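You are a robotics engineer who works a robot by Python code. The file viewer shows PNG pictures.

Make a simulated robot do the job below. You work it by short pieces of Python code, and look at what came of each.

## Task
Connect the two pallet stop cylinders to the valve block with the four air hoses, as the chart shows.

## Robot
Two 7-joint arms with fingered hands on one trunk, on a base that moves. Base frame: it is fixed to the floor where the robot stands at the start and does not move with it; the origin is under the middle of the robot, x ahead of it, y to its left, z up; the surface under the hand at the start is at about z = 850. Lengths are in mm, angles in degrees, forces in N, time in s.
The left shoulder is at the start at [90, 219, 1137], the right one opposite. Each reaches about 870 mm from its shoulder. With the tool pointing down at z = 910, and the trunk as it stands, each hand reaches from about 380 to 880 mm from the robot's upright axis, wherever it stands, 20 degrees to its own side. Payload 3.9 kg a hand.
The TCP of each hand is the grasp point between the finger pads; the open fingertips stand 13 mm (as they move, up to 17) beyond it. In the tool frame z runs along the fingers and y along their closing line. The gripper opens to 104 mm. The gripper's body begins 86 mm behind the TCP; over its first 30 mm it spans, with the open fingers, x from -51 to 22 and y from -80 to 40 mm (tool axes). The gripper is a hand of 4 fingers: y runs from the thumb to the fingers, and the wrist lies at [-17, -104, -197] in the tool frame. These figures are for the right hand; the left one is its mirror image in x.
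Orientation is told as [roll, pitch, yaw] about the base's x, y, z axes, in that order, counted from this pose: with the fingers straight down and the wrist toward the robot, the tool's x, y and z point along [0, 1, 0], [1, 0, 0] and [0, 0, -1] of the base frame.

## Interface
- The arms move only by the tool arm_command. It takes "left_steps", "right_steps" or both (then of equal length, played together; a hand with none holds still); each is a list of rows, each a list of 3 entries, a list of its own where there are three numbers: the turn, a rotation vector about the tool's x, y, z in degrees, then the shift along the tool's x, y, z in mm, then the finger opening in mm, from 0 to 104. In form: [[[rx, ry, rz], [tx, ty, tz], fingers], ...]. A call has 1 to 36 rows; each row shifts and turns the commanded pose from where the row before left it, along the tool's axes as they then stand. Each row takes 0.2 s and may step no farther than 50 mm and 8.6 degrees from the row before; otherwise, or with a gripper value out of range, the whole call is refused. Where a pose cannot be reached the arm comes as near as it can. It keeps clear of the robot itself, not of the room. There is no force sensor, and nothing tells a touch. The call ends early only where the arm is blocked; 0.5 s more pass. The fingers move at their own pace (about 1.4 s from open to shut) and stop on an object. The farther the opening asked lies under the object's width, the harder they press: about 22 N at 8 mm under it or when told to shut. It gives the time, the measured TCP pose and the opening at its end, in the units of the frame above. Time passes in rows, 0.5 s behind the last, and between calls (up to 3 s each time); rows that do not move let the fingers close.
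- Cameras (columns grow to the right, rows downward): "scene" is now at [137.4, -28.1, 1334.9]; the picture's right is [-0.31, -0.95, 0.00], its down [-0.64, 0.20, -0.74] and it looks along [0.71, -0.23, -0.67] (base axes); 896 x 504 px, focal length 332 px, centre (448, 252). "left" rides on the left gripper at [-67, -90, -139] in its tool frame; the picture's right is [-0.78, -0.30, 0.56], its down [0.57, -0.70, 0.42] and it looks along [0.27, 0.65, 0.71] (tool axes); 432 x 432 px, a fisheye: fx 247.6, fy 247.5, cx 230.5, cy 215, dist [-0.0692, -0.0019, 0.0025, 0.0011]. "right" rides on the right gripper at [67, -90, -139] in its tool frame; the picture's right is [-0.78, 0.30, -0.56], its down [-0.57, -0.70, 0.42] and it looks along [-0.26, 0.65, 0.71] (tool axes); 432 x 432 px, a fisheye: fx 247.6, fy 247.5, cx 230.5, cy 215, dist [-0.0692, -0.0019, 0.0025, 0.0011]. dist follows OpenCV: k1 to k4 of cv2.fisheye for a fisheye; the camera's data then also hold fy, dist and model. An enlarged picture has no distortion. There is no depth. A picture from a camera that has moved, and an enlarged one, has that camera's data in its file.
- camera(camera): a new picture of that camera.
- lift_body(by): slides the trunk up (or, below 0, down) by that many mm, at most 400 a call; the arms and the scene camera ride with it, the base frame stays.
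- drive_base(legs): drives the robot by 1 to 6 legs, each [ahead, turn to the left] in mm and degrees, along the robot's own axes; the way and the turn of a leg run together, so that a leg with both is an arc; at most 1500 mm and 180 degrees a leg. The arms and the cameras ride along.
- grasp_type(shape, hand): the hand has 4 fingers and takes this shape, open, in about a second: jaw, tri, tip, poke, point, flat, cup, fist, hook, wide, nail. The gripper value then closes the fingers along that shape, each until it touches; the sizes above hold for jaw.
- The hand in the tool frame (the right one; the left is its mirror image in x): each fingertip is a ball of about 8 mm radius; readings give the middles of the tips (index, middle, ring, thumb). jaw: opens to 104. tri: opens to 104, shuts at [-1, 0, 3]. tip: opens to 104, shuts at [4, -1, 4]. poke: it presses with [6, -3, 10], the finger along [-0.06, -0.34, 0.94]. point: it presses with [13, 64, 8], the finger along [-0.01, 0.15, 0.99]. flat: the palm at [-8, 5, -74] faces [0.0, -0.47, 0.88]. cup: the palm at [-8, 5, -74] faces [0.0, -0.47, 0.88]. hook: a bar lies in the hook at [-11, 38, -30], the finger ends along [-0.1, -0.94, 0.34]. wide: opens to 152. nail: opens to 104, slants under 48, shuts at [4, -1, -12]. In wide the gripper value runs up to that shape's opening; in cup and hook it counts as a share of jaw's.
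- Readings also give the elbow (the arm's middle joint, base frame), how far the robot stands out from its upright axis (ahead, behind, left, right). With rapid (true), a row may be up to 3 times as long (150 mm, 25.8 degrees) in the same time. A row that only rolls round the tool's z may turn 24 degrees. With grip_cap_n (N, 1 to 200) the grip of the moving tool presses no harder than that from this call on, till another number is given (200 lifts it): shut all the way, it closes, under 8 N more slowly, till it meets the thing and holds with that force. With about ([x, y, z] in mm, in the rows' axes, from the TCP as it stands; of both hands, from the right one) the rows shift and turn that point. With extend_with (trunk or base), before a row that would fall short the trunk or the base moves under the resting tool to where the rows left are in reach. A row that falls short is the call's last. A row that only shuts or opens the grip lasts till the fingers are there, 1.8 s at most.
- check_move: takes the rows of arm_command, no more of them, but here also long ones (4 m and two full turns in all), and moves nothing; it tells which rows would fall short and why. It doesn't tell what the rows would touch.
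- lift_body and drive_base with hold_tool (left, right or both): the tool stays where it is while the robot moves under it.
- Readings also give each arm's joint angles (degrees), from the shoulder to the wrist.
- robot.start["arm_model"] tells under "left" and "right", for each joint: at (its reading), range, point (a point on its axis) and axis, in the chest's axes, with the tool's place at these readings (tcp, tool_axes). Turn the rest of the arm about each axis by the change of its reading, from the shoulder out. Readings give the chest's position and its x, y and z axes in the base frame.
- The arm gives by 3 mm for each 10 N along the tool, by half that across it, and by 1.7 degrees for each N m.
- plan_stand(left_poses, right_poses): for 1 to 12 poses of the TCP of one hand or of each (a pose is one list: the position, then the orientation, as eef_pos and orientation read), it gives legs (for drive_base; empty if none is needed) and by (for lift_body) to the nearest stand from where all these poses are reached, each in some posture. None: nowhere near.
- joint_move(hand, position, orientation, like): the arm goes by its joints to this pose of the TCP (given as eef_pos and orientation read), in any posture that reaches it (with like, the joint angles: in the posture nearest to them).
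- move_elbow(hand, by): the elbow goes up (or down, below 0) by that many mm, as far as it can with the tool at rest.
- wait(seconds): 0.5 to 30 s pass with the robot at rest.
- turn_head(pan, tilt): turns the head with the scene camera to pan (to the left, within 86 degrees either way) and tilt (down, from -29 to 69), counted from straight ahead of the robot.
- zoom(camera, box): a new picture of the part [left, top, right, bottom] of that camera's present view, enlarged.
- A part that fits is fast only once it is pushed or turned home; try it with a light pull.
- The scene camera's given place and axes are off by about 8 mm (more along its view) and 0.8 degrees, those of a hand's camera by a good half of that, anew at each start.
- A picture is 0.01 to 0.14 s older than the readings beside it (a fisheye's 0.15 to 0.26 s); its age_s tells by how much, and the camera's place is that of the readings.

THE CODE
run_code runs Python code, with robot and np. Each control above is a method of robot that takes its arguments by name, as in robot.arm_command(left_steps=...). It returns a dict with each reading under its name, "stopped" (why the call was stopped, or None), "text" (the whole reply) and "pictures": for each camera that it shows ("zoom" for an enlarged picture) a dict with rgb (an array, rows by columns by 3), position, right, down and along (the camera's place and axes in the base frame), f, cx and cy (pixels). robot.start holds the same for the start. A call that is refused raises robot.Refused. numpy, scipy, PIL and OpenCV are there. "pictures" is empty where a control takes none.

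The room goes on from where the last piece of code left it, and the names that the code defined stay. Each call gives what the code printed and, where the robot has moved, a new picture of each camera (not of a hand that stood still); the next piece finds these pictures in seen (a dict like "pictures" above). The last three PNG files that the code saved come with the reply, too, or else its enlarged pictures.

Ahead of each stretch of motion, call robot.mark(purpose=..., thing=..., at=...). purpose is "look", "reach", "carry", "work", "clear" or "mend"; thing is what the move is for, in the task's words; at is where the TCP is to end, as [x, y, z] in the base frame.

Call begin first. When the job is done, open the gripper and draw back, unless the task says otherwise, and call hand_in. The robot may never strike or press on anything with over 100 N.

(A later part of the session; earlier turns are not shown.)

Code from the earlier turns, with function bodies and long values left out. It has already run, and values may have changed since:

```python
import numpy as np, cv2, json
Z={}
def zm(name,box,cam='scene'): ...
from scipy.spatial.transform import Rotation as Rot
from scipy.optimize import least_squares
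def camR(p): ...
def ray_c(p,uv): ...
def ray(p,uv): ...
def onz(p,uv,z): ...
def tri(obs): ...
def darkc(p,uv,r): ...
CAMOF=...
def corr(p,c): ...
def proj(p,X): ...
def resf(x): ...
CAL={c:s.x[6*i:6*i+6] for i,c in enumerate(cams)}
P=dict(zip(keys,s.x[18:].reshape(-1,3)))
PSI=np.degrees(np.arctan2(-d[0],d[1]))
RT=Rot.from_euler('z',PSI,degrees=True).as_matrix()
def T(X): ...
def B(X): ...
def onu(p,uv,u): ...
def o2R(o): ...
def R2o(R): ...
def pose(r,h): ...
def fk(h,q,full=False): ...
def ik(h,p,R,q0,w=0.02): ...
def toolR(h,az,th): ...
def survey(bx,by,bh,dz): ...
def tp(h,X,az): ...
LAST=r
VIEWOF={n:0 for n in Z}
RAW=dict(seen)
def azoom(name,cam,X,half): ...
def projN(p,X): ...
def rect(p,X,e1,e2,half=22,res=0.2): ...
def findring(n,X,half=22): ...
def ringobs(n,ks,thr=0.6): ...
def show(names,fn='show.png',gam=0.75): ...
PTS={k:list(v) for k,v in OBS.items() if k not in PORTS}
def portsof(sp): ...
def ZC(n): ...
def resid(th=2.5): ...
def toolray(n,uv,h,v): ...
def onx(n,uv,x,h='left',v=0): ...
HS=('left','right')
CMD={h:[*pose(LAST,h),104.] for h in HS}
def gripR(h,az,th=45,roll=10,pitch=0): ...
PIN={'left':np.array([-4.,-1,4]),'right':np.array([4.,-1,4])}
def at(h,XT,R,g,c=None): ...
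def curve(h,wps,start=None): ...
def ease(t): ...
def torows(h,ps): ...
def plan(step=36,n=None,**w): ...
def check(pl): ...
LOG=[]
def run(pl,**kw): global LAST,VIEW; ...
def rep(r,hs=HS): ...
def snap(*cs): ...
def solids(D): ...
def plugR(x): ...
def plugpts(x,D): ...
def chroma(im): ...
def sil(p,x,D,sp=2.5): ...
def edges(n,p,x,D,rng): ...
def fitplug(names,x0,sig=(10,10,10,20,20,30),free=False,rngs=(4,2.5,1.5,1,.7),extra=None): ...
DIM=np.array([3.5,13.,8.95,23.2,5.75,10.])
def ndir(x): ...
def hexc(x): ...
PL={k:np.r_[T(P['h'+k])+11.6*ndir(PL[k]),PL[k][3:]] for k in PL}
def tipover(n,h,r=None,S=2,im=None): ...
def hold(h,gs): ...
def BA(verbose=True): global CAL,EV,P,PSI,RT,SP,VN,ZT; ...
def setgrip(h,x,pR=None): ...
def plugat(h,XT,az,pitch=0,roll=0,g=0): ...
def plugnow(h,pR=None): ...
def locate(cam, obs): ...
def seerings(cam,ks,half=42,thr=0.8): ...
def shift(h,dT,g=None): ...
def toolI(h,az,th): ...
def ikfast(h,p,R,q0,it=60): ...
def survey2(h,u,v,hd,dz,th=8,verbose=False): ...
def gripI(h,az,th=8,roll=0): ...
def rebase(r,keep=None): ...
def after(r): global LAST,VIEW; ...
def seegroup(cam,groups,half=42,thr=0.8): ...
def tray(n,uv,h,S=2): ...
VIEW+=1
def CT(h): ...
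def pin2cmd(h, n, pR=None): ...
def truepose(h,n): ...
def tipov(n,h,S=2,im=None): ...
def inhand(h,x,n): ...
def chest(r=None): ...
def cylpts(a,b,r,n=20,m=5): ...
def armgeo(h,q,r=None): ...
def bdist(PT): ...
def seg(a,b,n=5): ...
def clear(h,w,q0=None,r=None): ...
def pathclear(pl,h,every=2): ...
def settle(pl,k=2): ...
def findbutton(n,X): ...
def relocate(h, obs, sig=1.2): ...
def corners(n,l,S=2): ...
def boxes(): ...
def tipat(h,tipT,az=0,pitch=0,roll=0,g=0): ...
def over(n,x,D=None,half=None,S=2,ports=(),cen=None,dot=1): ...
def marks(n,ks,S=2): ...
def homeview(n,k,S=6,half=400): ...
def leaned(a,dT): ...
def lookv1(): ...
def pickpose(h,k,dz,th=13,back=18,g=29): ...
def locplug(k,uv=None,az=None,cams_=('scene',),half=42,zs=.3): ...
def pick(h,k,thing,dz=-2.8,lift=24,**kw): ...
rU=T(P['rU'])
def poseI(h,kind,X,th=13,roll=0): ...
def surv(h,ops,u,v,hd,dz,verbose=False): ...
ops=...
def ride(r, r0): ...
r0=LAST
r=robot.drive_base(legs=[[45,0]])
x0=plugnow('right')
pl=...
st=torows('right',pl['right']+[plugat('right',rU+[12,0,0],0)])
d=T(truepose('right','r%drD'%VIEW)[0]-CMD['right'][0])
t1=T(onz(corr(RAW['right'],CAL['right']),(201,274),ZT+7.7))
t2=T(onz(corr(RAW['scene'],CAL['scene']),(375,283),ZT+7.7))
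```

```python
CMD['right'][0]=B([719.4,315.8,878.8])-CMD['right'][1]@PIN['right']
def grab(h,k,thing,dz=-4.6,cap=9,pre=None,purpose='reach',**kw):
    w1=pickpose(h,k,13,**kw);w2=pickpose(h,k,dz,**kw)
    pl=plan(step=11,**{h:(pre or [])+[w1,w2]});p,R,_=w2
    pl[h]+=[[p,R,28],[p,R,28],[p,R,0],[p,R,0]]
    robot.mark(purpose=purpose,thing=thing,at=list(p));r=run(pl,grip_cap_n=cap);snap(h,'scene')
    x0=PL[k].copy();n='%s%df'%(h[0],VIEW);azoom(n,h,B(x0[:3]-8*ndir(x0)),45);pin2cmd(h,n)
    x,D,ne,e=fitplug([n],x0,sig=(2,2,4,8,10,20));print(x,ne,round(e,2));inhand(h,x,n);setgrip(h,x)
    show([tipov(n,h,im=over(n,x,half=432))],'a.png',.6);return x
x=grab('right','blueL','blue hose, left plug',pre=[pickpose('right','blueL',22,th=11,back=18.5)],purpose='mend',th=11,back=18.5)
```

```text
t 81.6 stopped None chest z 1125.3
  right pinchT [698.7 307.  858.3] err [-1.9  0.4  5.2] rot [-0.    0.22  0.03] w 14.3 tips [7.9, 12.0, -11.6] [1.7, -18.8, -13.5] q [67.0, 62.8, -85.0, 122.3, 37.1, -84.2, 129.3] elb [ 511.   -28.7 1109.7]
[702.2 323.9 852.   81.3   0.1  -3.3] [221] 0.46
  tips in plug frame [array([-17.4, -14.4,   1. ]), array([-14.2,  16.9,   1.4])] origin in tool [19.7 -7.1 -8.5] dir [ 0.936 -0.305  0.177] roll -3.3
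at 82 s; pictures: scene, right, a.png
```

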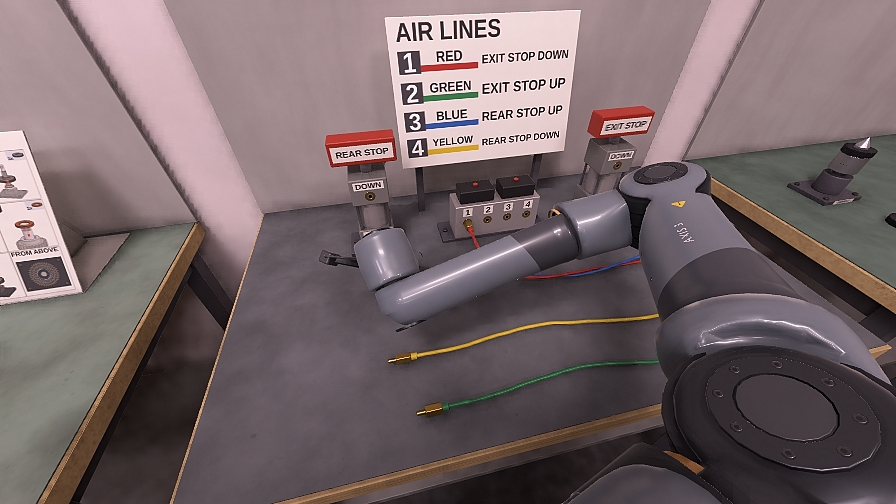

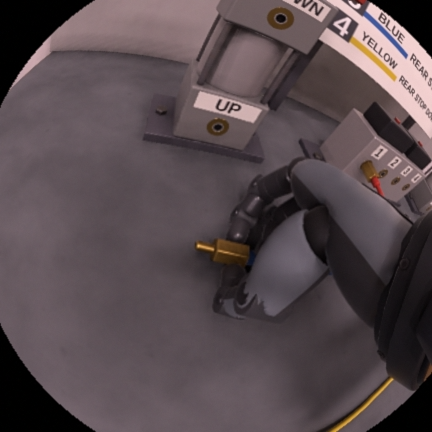

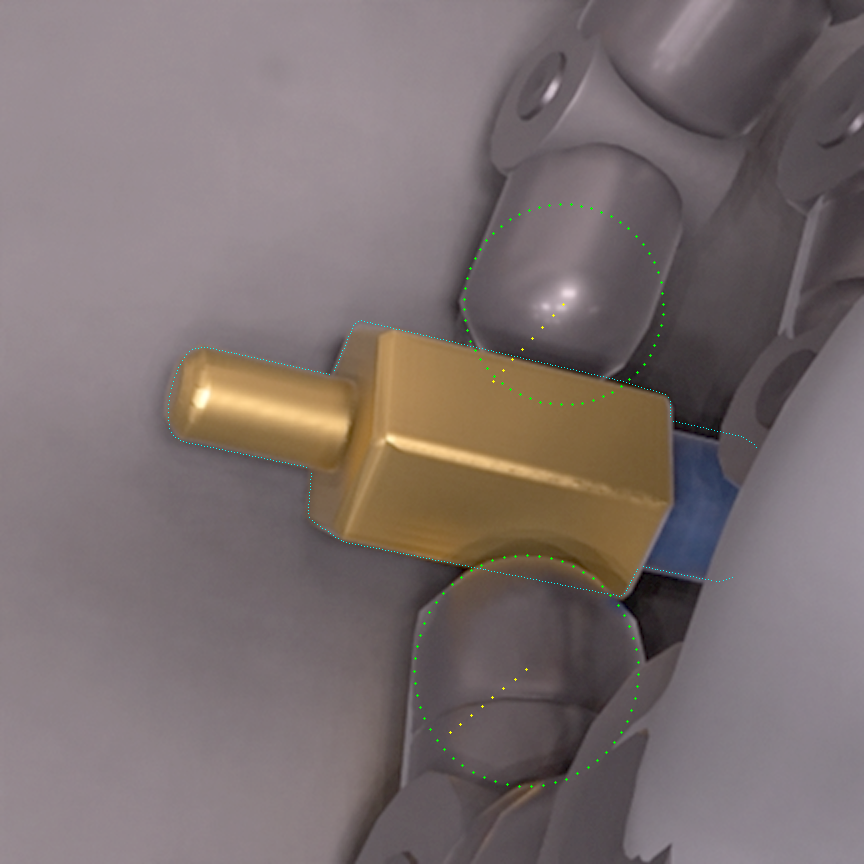

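```python
def liftrows(h,ds=(0,3,8,15)): return [shift(h,[0,0,d]) for d in ds]
def chain(h,pre,wps,step=24):
    st=CMD[h];CMD[h]=pre[-1];pl=plan(step=step,**{h:wps});CMD[h]=st;pl[h]=pre+pl[h];return pl
pl=settle(chain('right',liftrows('right'),[plugat('right',[716,328,888],55,-1),plugat('right',[750,325,885],15,-3),plugat('right',rU+[-28,0,0],0,-3)],step=27))
print(len(pl['right']));pathclear(pl,'right')
t=robot.check_move(right_steps=torows('right',pl['right']+[plugat('right',rU+[12,0,0],0,-3)]))['text'];print(t);assert 'every row' in t
robot.mark(purpose='carry',thing='blue hose, left plug to rear stop UP',at=list(pl['right'][-1][0]))
r=run(pl,grip_cap_n=20);snap('right','scene')
def measure(h,k,sgroups):
    x0=plugnow(h);n='%s%df'%(h[0],VIEW);s_='s%df'%VIEW;azoom(n,h,B(x0[:3]),50);pin2cmd(h,n);seegroup('scene',sgroups);azoom(s_,'scene',B(x0[:3]+[10,0,0]),42)
    x,D,ne,e=fitplug([n],x0,sig=(2,2,2,8,10,20));print('hand cam',x,ne,round(e,2),'tip-port',x[:3]+13*ndir(x)-T(P[k]));inhand(h,x,n)
    show([tipov(n,h,im=over(n,x,half=432)),over(s_,x,half=432,S=4,ports=[k])],'a.png',.6);return x
x=measure('right','rU',[['v2','v3','v4'],['eD']])
```

```text
28
clear {'arm': (36.7, 'rup'), 'cam': (16.0, 'rhead'), 'hand': (26.1, 'rmid')} ik err 0 end q [ 112.   14. -138.   62.  134.  -88.  168.]
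every row is in reach
right fingertips at the last pose, as now bent (base frame): [[843.0, 147.0, 883.0], [830.0, 173.0, 915.0], [815.0, 186.0, 920.0], [852.0, 178.0, 883.0]]
t 88.2 stopped None chest z 1123.1
  right pinchT [757.5 321.8 884.3] err [-1.9  1.7  0.8] rot [0.02 0.24 0.01] w 11.2 tips [8.0, 9.9, -12.3] [1.5, -16.8, -14.4] q [108.4, 19.7, -126.7, 64.0, 123.0, -93.1, 172.5] elb [ 521.4  220.1 1215.9]
s30v2 v2 0.11 [9.5 3.6]
s30v2 v3 0.25 [10.   0.8]
s30v2 v4 0.08 [6.  1.9]
s30eD eD 0.96 [-0.3 -0.2]
VN ('scene', 30) [ 0.07  0.07 -0.02 -0.01  0.01  0.  ] res [0. 0.]
hand cam [775.7 321.3 881.2   2.6   3.3 -20. ] [159] 0.44 tip-port [-16.    0.8   0.4]
  tips in plug frame [array([-16.2, -11.9,   3.8]), array([-13.2,  15.5,   4.1])] origin in tool [18.8 -7.  -8.3] dir [ 0.937 -0.345  0.064] roll -20.0
at 89 s; pictures: scene, right, a.png
```

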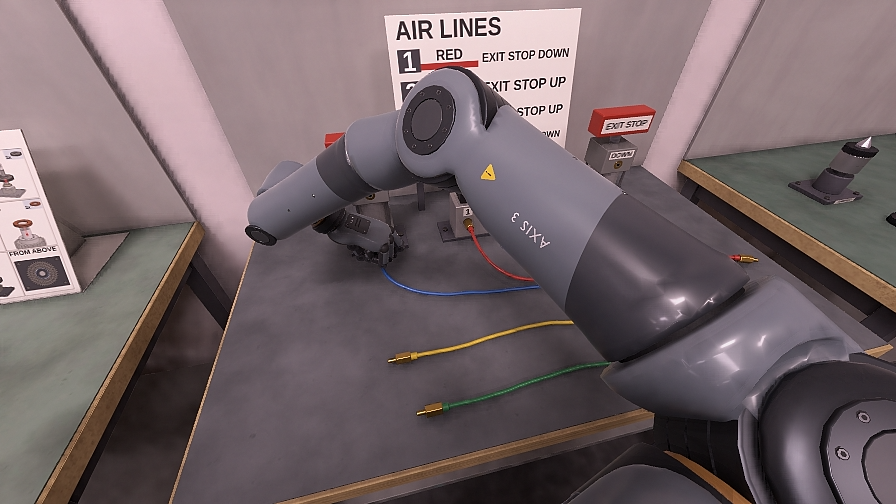

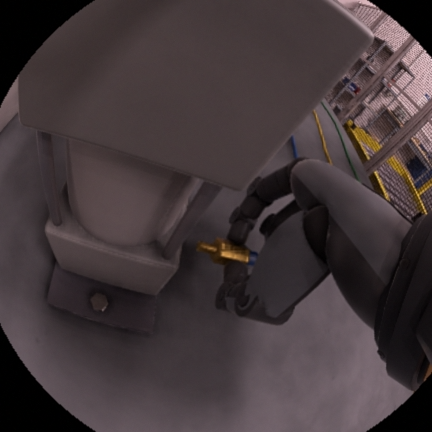

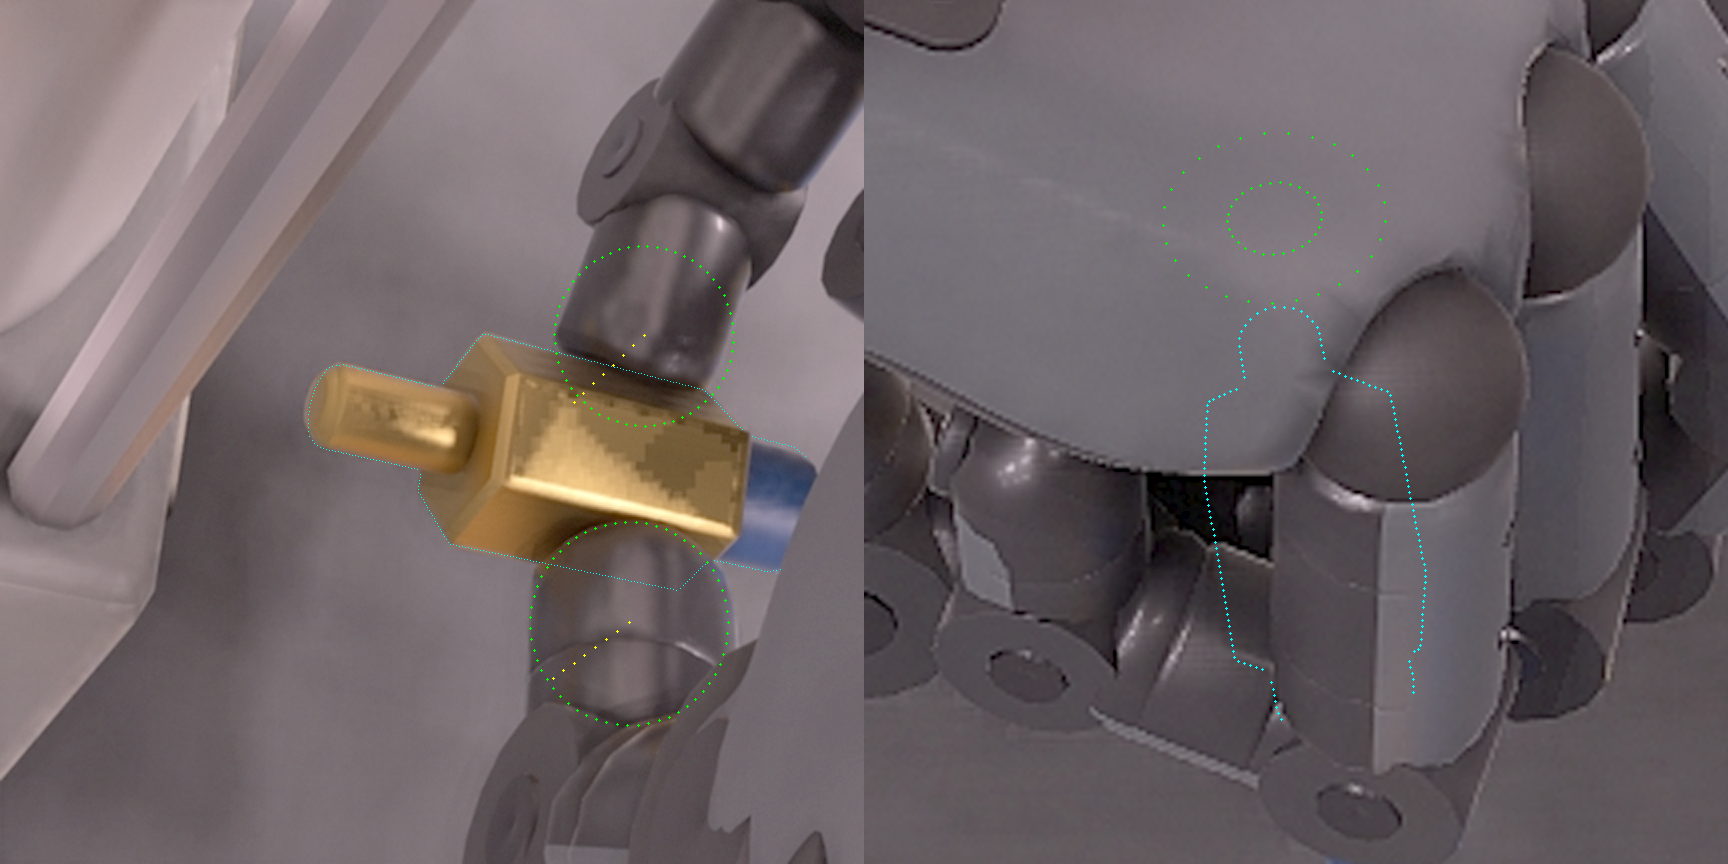

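```python
def partres(n,x):
    p=ZC(n);E=edges(n,p,x,DIM,0.8);S=[projN(p,s) for s in plugpts(x,DIM)];out={}
    ax2=projN(p,B(x[:3]+5*ndir(x)))-projN(p,B(x[:3]));ax2/=np.linalg.norm(ax2);pe=np.array([-ax2[1],ax2[0]])
    for i,a,b,t,nr,q,w,sc in E:
        side='fwd' if nr@ax2>.8 else 'back' if nr@ax2<-.8 else ('A' if nr@pe>.9 else 'B' if nr@pe<-.9 else None)
        if side: out.setdefault(('nose','hex','col')[i]+side,[]).append(-((S[i][a]*(1-t)+S[i][b]*t-q)@nr)/sc)
    return {k:(round(float(np.median(v)),2),len(v)) for k,v in sorted(out.items())}
x30=x.copy()
for n,xx in (('r26blueL',np.array([677.2,321.7,857.4,87.5,0,0])),('r18f',np.array([774.6,125.6,900.7,0.2,5.4,0])),('r29f',np.array([702.2,323.9,852.,81.3,0.1,-3.3])),('r30f',x30)): print(n,partres(n,xx))
azoom('r30p','right',P['pRL']+B([15,-5,0]),45);azoom('r30g','right',B(x30[:3]-6*ndir(x30)),36)
show([marks('r30p',['pRL']),marks('r30g',[],S=2)],'a.png',.6)
show([marks('l8rU',[]),marks('r12g',['pRL'])],'b.png',.6)
```

```text
r26blueL {'colA': (-0.3, 18), 'hexA': (-0.05, 66), 'hexB': (0.09, 44), 'hexback': (0.25, 4), 'hexfwd': (0.12, 20), 'noseA': (-0.04, 31), 'noseB': (-0.15, 31), 'nosefwd': (-0.02, 15)}
r18f {'colA': (-0.53, 9), 'colB': (-0.27, 11), 'hexA': (-0.1, 39), 'hexB': (0.03, 20), 'hexback': (0.03, 2), 'hexfwd': (-0.09, 17), 'noseA': (-0.13, 21), 'noseB': (-0.02, 22), 'nosefwd': (0.18, 10)}
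r29f {'colB': (-0.11, 11), 'hexA': (0.04, 62), 'hexB': (0.07, 48), 'hexback': (0.07, 8), 'hexfwd': (-0.03, 18), 'noseA': (-0.05, 28), 'noseB': (-0.12, 28), 'nosefwd': (0.01, 14)}
r30f {'colA': (-0.69, 5), 'colB': (-0.22, 10), 'hexA': (-0.1, 33), 'hexB': (0.15, 18), 'hexfwd': (-0.05, 15), 'noseA': (0.09, 21), 'noseB': (0.0, 21), 'nosefwd': (0.17, 11)}
r30p pRL [678.4 396. ]
r12g pRL [ 63.9 339.4]
at 89 s; pictures: a.png, b.png
```

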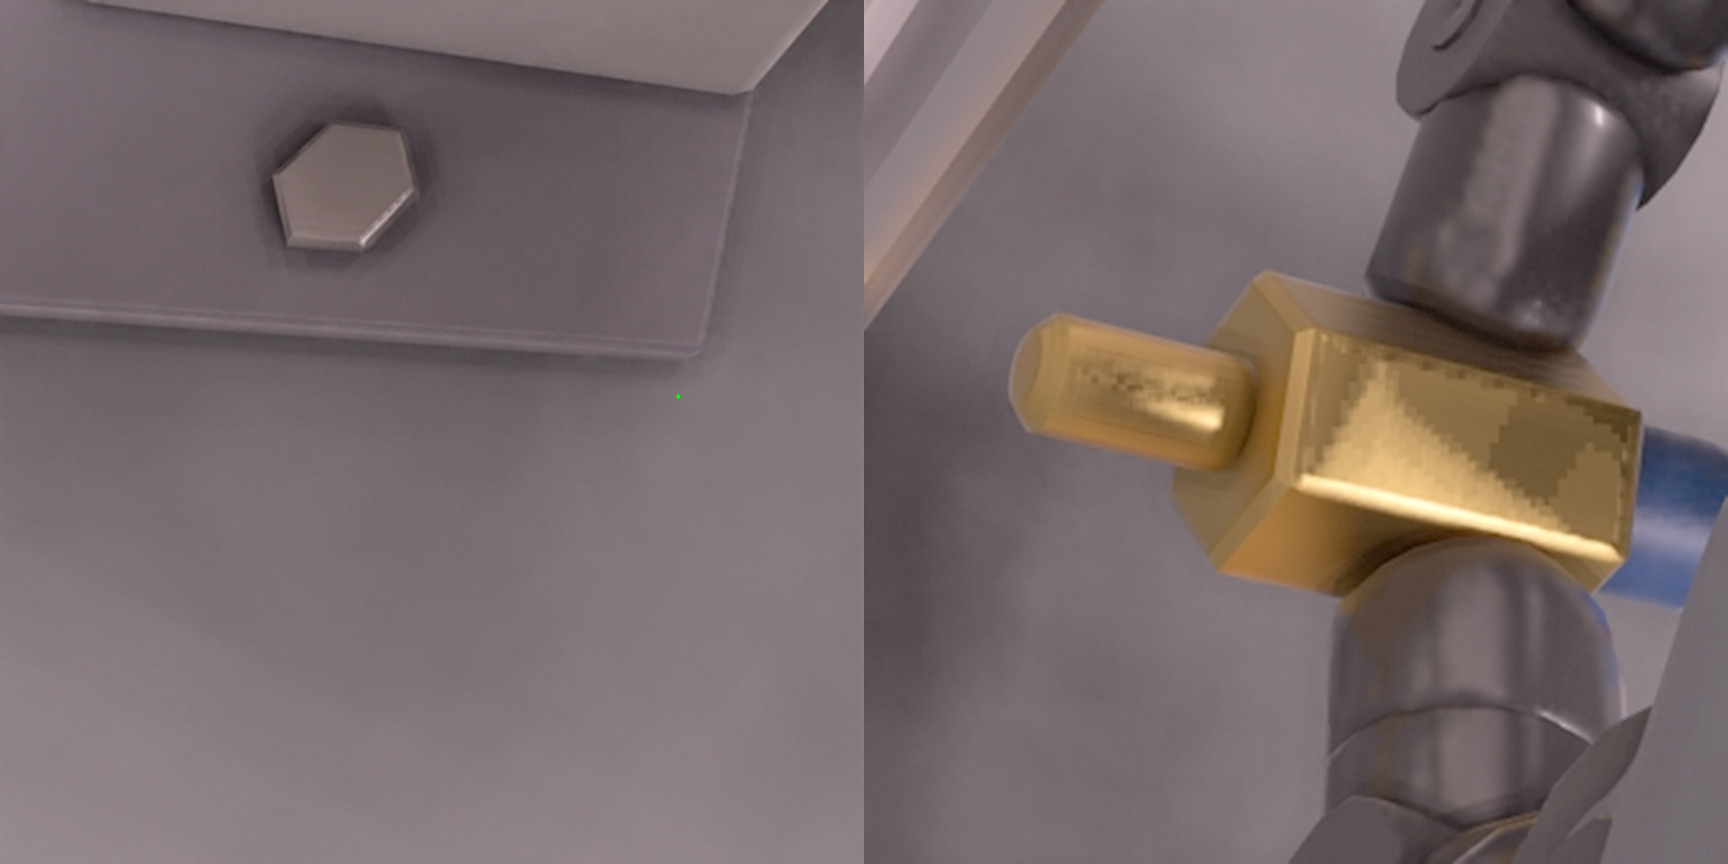

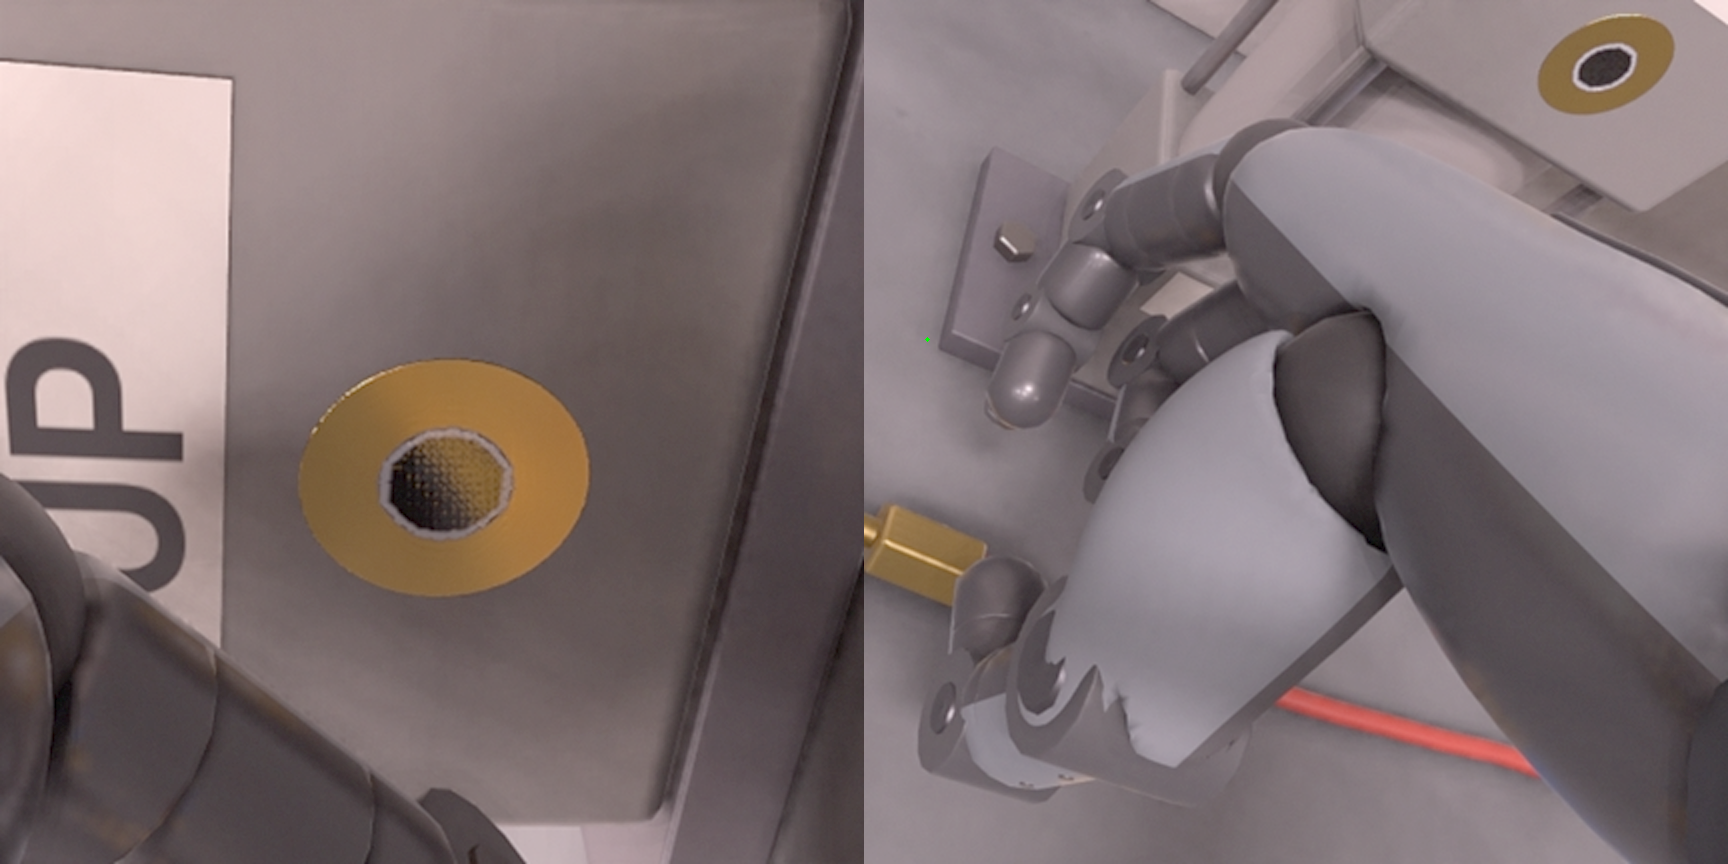

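```python
def crop(n,X,half=24,S=6):
    q=projN(ZC(n),X);a=np.round(q).astype(int)-half;im=Z[n]['rgb']
    pad=np.pad(im,((200,200),(200,200),(0,0)));ok=(-100<a[0]<im.shape[1]) and (-100<a[1]<im.shape[0])
    c=cv2.resize(pad[a[1]+200:a[1]+200+2*half,a[0]+200:a[0]+200+2*half],None,fx=S,fy=S,interpolation=cv2.INTER_CUBIC) if ok else np.zeros((2*half*S,2*half*S,3),np.uint8)
    cv2.circle(c,tuple(((q-a)*S).astype(int).tolist()),2,(0,255,0),-1);cv2.putText(c,n,(3,14),0,.5,(255,255,0));return c,a
bolt=T(onz(ZC('r30p'),(345/2,184/2),ZT+10));print(bolt-rU)
cor=rU+[0.3,62,0];cor[2]=ZT
def vis(X,pref):
    o=[]
    for n in Z:
        if n in VIEWOF and n in CAMOF and VIEWOF[n]>0:
            p=ZC(n);c=camR(p).T@(X-p['position']);q=projN(p,X)
            if c[2]>0 and 10<q[0]<p['rgb'].shape[1]-10 and 10<q[1]<p['rgb'].shape[0]-10:o.append((n,round(p['f']/c[2],1)))
    return o
print(vis(B(bolt),''));print(vis(B(cor),''))
```

```text
[ 41.   48.3 -21.9]
[('s1r', np.float64(2.4)), ('r1r', np.float64(0.7)), ('s1redL', np.float64(2.4)), ('l2U', np.float64(4.4)), ('s2h', np.float64(2.3)), ('s4f', np.float64(2.3)), ('l4U', np.float64(4.8)), ('s4k', np.float64(5.8)), ('r5red', np.float64(0.6)), ('s5red', np.float64(2.4)), ('l6rU', np.float64(5.0)), ('l7rU', np.float64(5.0)), ('l8rU', np.float64(5.1)), ('s8f', np.float64(2.3)), ('l9rU', np.float64(5.0)), ('s9f', np.float64(2.3)), ('l10rU', np.float64(2.2)), ('l10red', np.float64(2.5)), ('s10red', np.float64(2.6)), ('s11rD', np.float64(2.6)), ('r11rD', np.float64(1.7)), ('r11red', np.float64(1.4)), ('s11red', np.float64(2.6)), ('s12red', np.float64(2.6)), ('r12g', np.float64(1.7)), ('s17w', np.float64(1.4)), ('s18r', np.float64(2.6)), ('s19r', np.float64(2.6)), ('s20r', np.float64(2.6)), ('s21r', np.float64(2.6)), ('s22r', np.float64(2.5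)), ('s23r', np.float64(2.6)), ('s24r', np.float64(2.5)), ('s25r', np.float64(2.6)), ('s30f', np.float64(2.7)), ('r30p', np.float64(4.9))]
[('s1r', np.float64(2.4)), ('r1r', np.float64(0.7)), ('s1redL', np.float64(2.4)), ('s1blueL', np.float64(2.4)), ('l2red', np.float64(4.6)), ('s2h', np.float64(2.4)), ('l2f', np.float64(3.4)), ('l3f', np.float64(3.5)), ('l4f', np.float64(5.1)), ('s4f', np.float64(2.4)), ('r5red', np.float64(0.6)), ('s5red', np.float64(2.4)), ('s8f', np.float64(2.4)), ('s9f', np.float64(2.4)), ('l10rU', np.float64(2.3)), ('l10red', np.float64(2.6)), ('s10red', np.float64(2.6)), ('s11rD', np.float64(2.7)), ('r11rD', np.float64(1.8)), ('r11red', np.float64(1.5)), ('s11red', np.float64(2.7)), ('s12red', np.float64(2.7)), ('r12f', np.float64(3.2)), ('r12g', np.float64(1.9)), ('s17w', np.float64(1.5)), ('s18r', np.float64(2.7)), ('s19r', np.float64(2.7)), ('s20r', np.float64(2.6)), ('s21r', np.float64(2.7)), ('s22r', np.float64(2.6)), ('s23r', np.float64(2.6)), ('s24r', np.float64(2.6)), ('s25r', np.float64(2.7)), ('s25blueL', np.float64(2.6)), ('s28blueL', np.float64(3.2)), ('s30f', np.float64(2.8)), ('r30p', np.float64(4.5))]
at 89 s; pictures: none, as the robot has not moved
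```

```python
OFF={}
def strip(tag,X,ns,fn):
    cs=[]
    for n in ns:
        c,a=crop(n,X);OFF[tag,n]=a;cs.append(c)
    show(cs,fn,.55)
strip('bolt',B(bolt),['s1r','s11rD','r11rD','r12g','s10red','l10red'],'a.png')
strip('cor',B(cor),['s1r','s11rD','r12f','l2red','s10red','l10red'],'b.png')
```

```text
at 89 s; pictures: a.png, b.png
```

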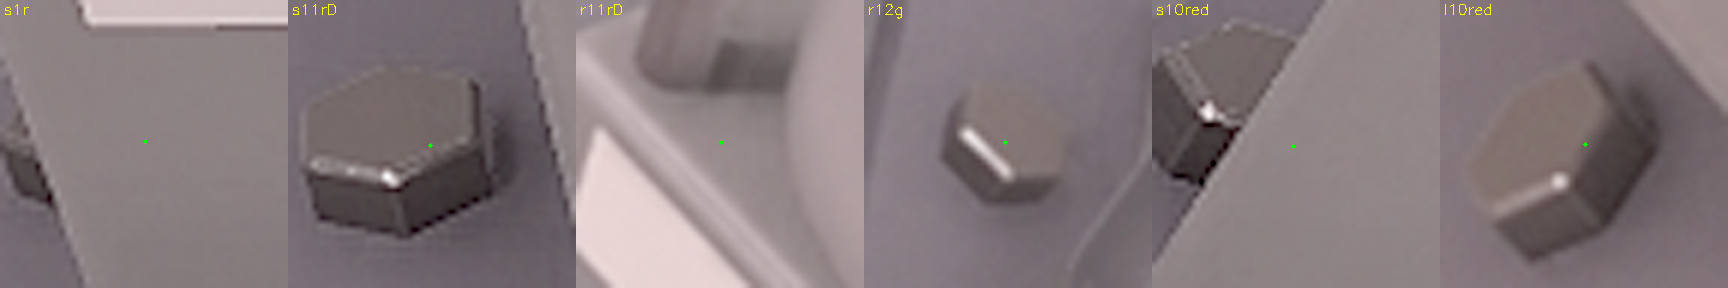

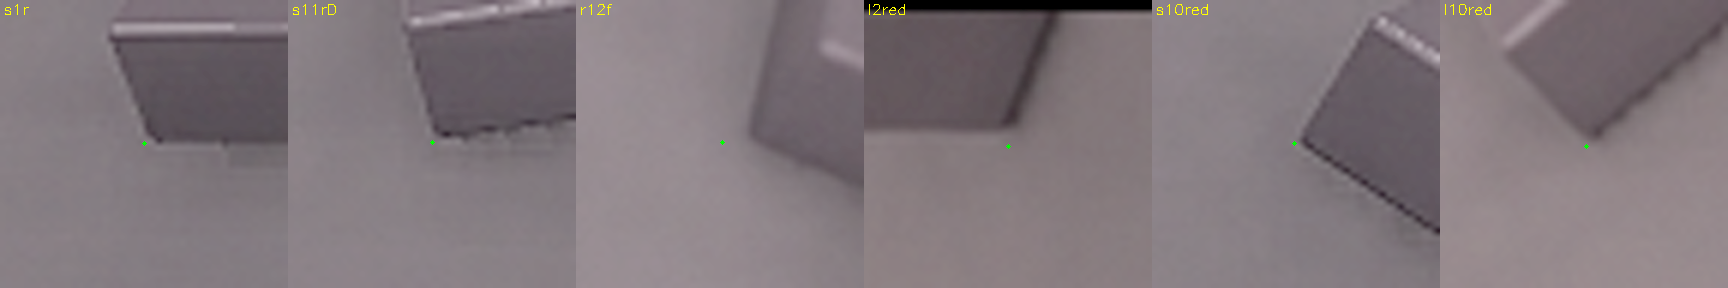

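```python
def pk(tag,l): return [(n,OFF[tag,n]+np.array(uv)/6) for n,uv in l]
PTS['boltRL']=pk('bolt',[('s11rD',(102,120)),('r12g',(149,126)),('l10red',(95,140))])
PTS['pRL']=pk('cor',[('s1r',(150,141)),('s11rD',(148,137)),('r12f',(174,137)),('l2red',(154,128)),('s10red',(149,144)),('l10red',(152,141))])
for k in ('boltRL','pRL'):
    X,e=tri([(ZC(n),uv) for n,uv in PTS[k]]);P[k]=X;print(k,T(X)-rU,e)
relocate('right',[('r30p',P['boltRL'],np.array((345,184))/2),('r30p',P['pRL'],np.array((699,360))/2)])
print('reading err',T(pose(LAST,'right')[0]-CMD['right'][0]))
ex30=corners('r30g',[('f',60,(1293-864,484)),('r',60,(1622-864,560)),('f',120,(1307-864,332)),('r',120,(1640-864,411)),('f',0,(1217-864,568)),('f',180,(1266-864,273))])
for e_ in (None,ex30):
    x,D,ne,e=fitplug(['r30g'],x30,sig=(3,3,4,8,10,20),extra=e_);print(x,ne,round(e,2),'tip-port',x[:3]+13*ndir(x)-rU,ex30(x));inhand('right',x,'r30g')
d=ZC('r30g')['position']-B(x[:3]);print('ray',T(d/np.linalg.norm(d))*10)
```

```text
boltRL [ 38.1  49.9 -17.1] [0.1 0.4 0.3]
pRL [  0.5  61.4 -31.7] [0.2 0.3 0.9 0.4 0.3 0.2]
shift T [-1.6  0.6 -0.7] res [ 1.5  0.2 -1.1  0.3]
reading err [-1.9  1.7  0.8]
[774.  321.6 880.2   2.6   3.1 -19.8] [227] 0.36 tip-port [-17.6   1.1  -0.7] [-8.3  1.2 -3.  -0.9 -0.7  0.8 -3.1  2.  -3.3 -0.6 -3.9  0.4]
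  tips in plug frame [array([-16.1, -11.7,   4. ]), array([-13.1,  15.7,   4.4])] origin in tool [18.8 -6.8 -8. ] dir [ 0.936 -0.345  0.069] roll -19.8
[774.2 322.  880.9   2.7   3.3 -19. ] [228] 0.61 tip-port [-17.4   1.6   0.1] [-6.1  0.3 -0.3 -1.8  0.7 -0.6 -1.4  0.7 -1.6  0.1 -3.6  0.2]
  tips in plug frame [array([-16.4, -12. ,   3.4]), array([-13.4,  15.4,   3.7])] origin in tool [18.9 -7.2 -8.7] dir [ 0.936 -0.347  0.065] roll -19.0
ray [3.4 4.6 8.2]
at 89 s; pictures: none, as the robot has not moved
```

```python
x=x.copy();x[:3]+=np.array([.2,.5,.9]);setgrip('right',x)
w1=tipat('right',rU+[-5,0,0],1.2,1.2);w2=tipat('right',rU+[4,0,0],1.2,1.2)
pl=plan(step=6,right=[w1]);pl['right']+=[tipat('right',rU+[d,0,0],1.2,1.2) for d in (-2.5,0,2,4)];settle(pl)
t=robot.check_move(right_steps=torows('right',pl['right']+[tipat('right',rU+[24,1.5,0],1.2,1.2)]))['text'];print(t);assert 'every row' in t
print(clear('right',tipat('right',rU+[16,0,0],1.2,1.2))[2:])
robot.mark(purpose='work',thing='blue hose, left plug into rear stop UP',at=list(pl['right'][-1][0]))
r=run(pl);snap('right','scene')
def lookcyl(h,k,lm,half=50):
    v=VIEW;n='%s%df'%(h[0],v);x0=plugnow(h);azoom(n,h,B(x0[:3]-5*ndir(x0)),half);pin2cmd(h,n);m='%s%dp'%(h[0],v);azoom(m,h,np.mean([P[l] for l in lm],0),45)
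    show([tipov(n,h,im=over(n,x0,half=432)),marks(m,lm)],'a.png',.6)
lookcyl('right','rU',['boltRL','pRL'])
```

```text
every row is in reach
right fingertips at the last pose, as now bent (base frame): [[845.0, 149.0, 884.0], [831.0, 173.0, 927.0], [816.0, 185.0, 931.0], [852.0, 176.0, 884.0]]
('arm', (6.9, 'rup'), 'cam', (21.2, 'rhead'), 'hand', (-5.2, 'rlo'))
t 91.0 stopped None chest z 1123.3
  right pinchT [776.3 317.3 884. ] err [-4.4 -1.5  0.4] rot [-0.16  0.24 -0.05] w 9.3 tips [8.0, 9.9, -12.3] [0.7, -14.9, -15.6] q [103.3, 16.2, -125.2, 51.1, 122.1, -98.3, 166.7] elb [ 519.7  231.4 1186.7]
r31p boltRL [365.1 253.1]
r31p pRL [687.6 422.3]
at 91 s; pictures: scene, right, a.png
```

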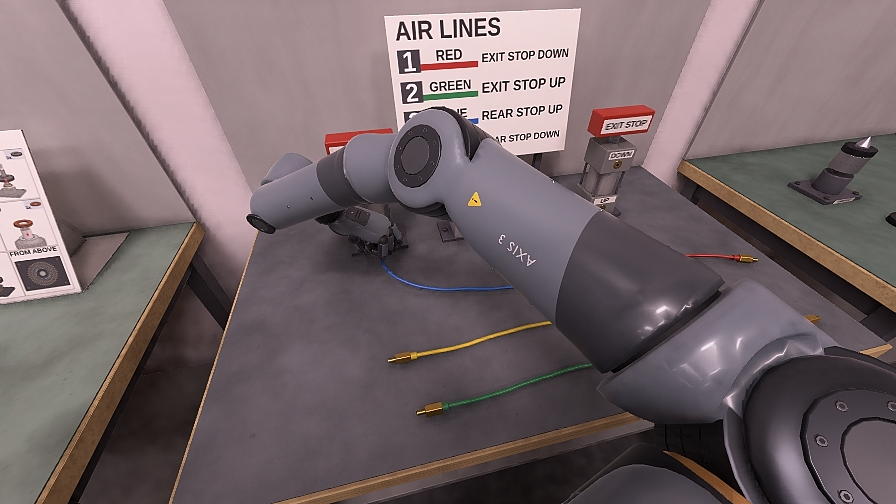

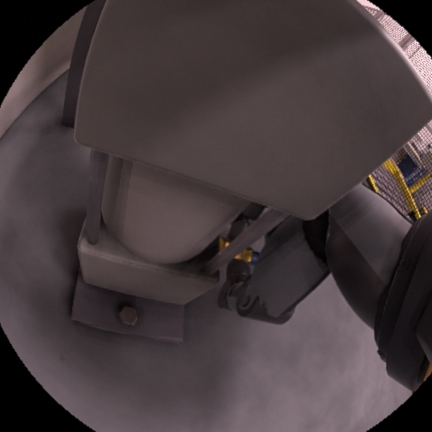

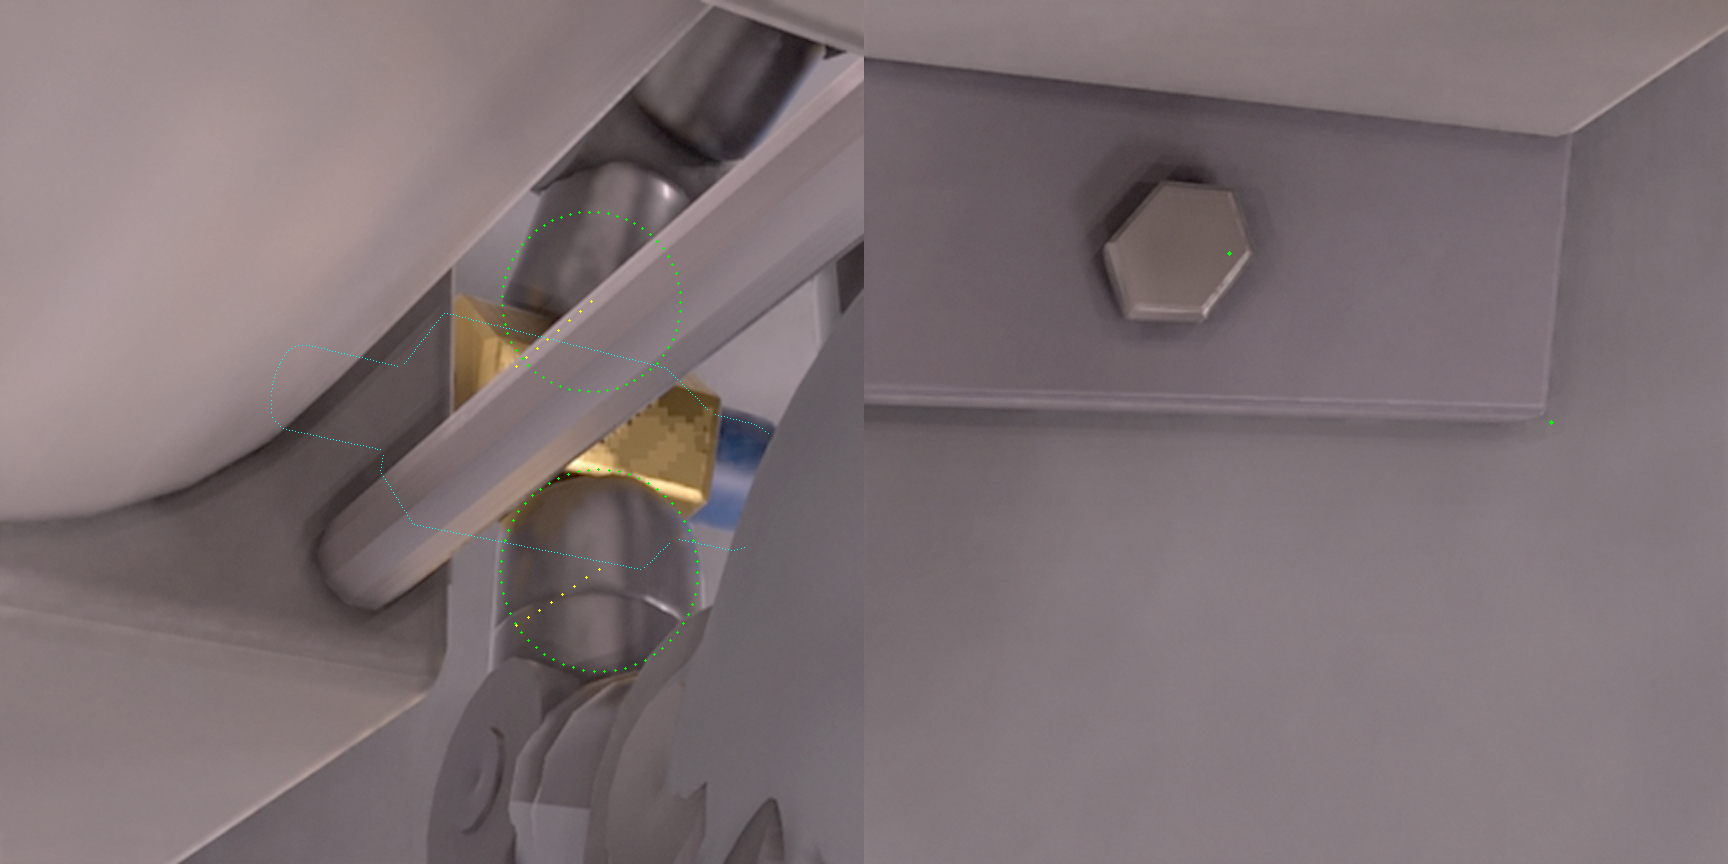

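```python
P['pRLt']=P['pRL']+[0,0,8.]
X,e=tri([(ZC(n),uv) for n,uv in pk('cor',[('s1r',(110,27)),('s11rD',(120,22)),('r12f',(245,42)),('s10red',(226,17)),('l10red',(62,44))])]);print(T(X)-rU,e);P['pRLt']=X
pin2cmd('right','r30f',LOG[-2]['right'][:2]);relocate('right',[('r30p',P['boltRL'],np.array((345,184))/2),('r30p',P['pRLt'],np.array((700,349))/2)],sig=2)
xa,D,ne,e=fitplug(['r30g'],x30,sig=(3,3,4,8,10,20),extra=ex30);print('before: tip-port',xa[:3]+13*ndir(xa)-rU)
pin2cmd('right','r31f');relocate('right',[('r31p',P['boltRL'],np.array((314,247))/2),('r31p',P['pRLt'],np.array((682,410))/2)],sig=3)
azoom('r31g','right',B(plugnow('right')[:3]+[-12,0,0]),36);show([marks('r31g',[])],'a.png',.6)
p,R=truepose('right','r31f');print([T(p+R@np.array(LAST['right_fingertips'][i]))-rU for i in (0,3)])
```

```text
[  0.5  61.4 -22. ] [0.1 0.2 0.5 0.3 0.2]
shift T [-2.4  0.8  0.1] res [0.1 0.  0.2 0.2]
before: tip-port [-18.3   1.7   0.9]
shift T [-4.2  0.1 -0.3] res [ 0.5  0.  -0.2  0.1]
[array([-28. , -13.6,   2.3]), array([-27.1,  12.4,   3.9])]
at 91 s; pictures: a.png
```

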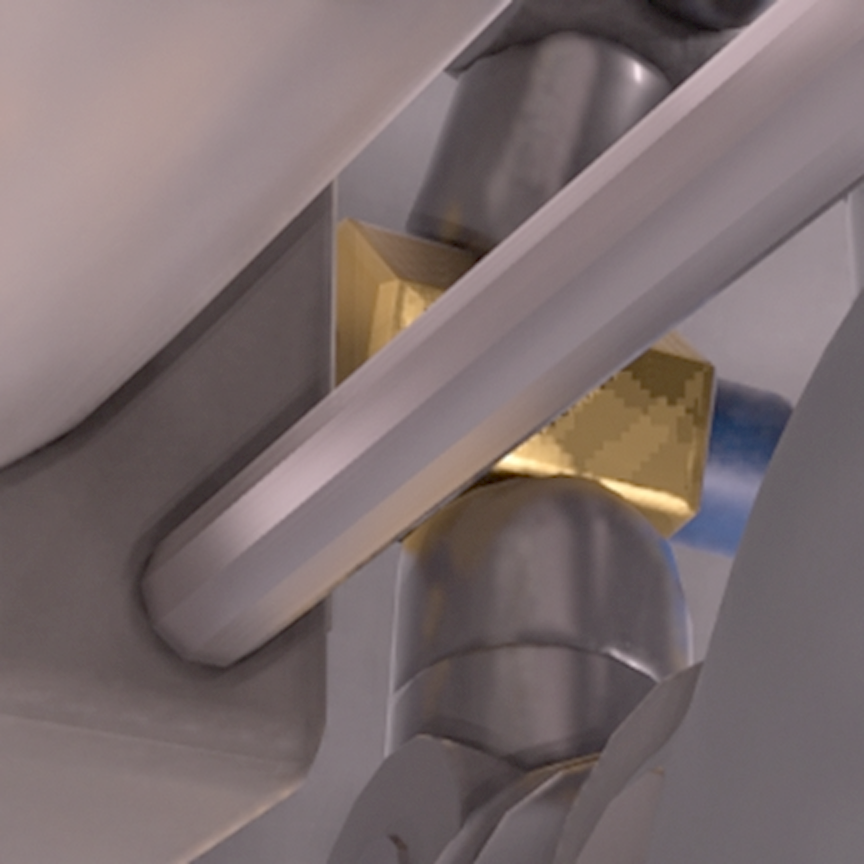

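```python
ex31=corners('r31g',[('r',60,(696,514)),('f',120,(389,281)),('r',120,(713,365)),('f',180,(349,220))])
x0=plugnow('right');x0[:3]+=[-2,-1,0]
s=least_squares(lambda y:np.r_[ex31(y)*.4,(y-x0)/[3,3,2,4,4,10]],x0);xb=s.x;print(x0,xb,'tip-port',xb[:3]+13*ndir(xb)-rU,ex31(xb));inhand('right',xb,'r31g')
for dz in (-2,0,2):
    s=least_squares(lambda y:np.r_[ex31(y)*.4,(y-np.r_[x0[:2],rU[2]+dz,x0[3:]])/[3,3,.1,4,2,10]],x0);y=s.x;print(dz,y,'tip-port',y[:3]+13*ndir(y)-rU,round(s.cost,1))
```

```text
[793.6 319.8 881.3   1.2   1.2 -19. ] [790.2 318.8 881.1   0.2   1.2 -21.1] tip-port [-1.4 -2.3 -0.1] [-0.8 -1.6  0.9  0.1  2.2  1.9 -2.4 -0.4]
  tips in plug frame [array([-13.6, -11.3,   3. ]), array([-12.5,  14.7,   4.5])] origin in tool [16.9 -5.3 -9.2] dir [ 0.942 -0.329  0.067] roll -21.1
-2 [789.3 317.8 879.6  -0.4   0.3 -21. ] tip-port [-2.3 -3.4 -1.9] 2.9
0 [790.5 319.  881.5   0.3   1.4 -21.2] tip-port [-1.2 -2.   0.3] 2.3
2 [791.6 320.2 883.5   1.1   2.4 -21.4] tip-port [-0.  -0.6  2.5] 3.8
at 91 s; pictures: none, as the robot has not moved
```

```python
ws=[shift('right',d) for d in ([-3,0,0],[-5.5,.3,-.8],[-5.5,.7,-2.3],[-3.5,.7,-2.4],[-1.5,.7,-2.4],[0.5,.7,-2.4],[2.5,.7,-2.4])];ws+=[ws[-1]]*2
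robot.mark(purpose='work',thing='blue hose, left plug into rear stop UP',at=list(ws[-1][0]))
r=run({'right':ws});snap('right','scene');lookcyl('right','rU',['boltRL','pRLt'],half=40)
```

```text
t 93.2 stopped None chest z 1123.3
  right pinchT [780.3 320.9 880.6] err [-2.8  1.4 -0.6] rot [-0.22  0.05 -0.04] w 8.6 tips [8.0, 9.9, -12.3] [0.4, -14.4, -13.6] q [102.1, 15.2, -124.8, 48.5, 121.3, -99.0, 165.9] elb [ 521.3  232.6 1177.3]
r32p boltRL [323.9 252.5]
r32p pRLt [688.2 419.9]
at 93 s; pictures: scene, right, a.png
```

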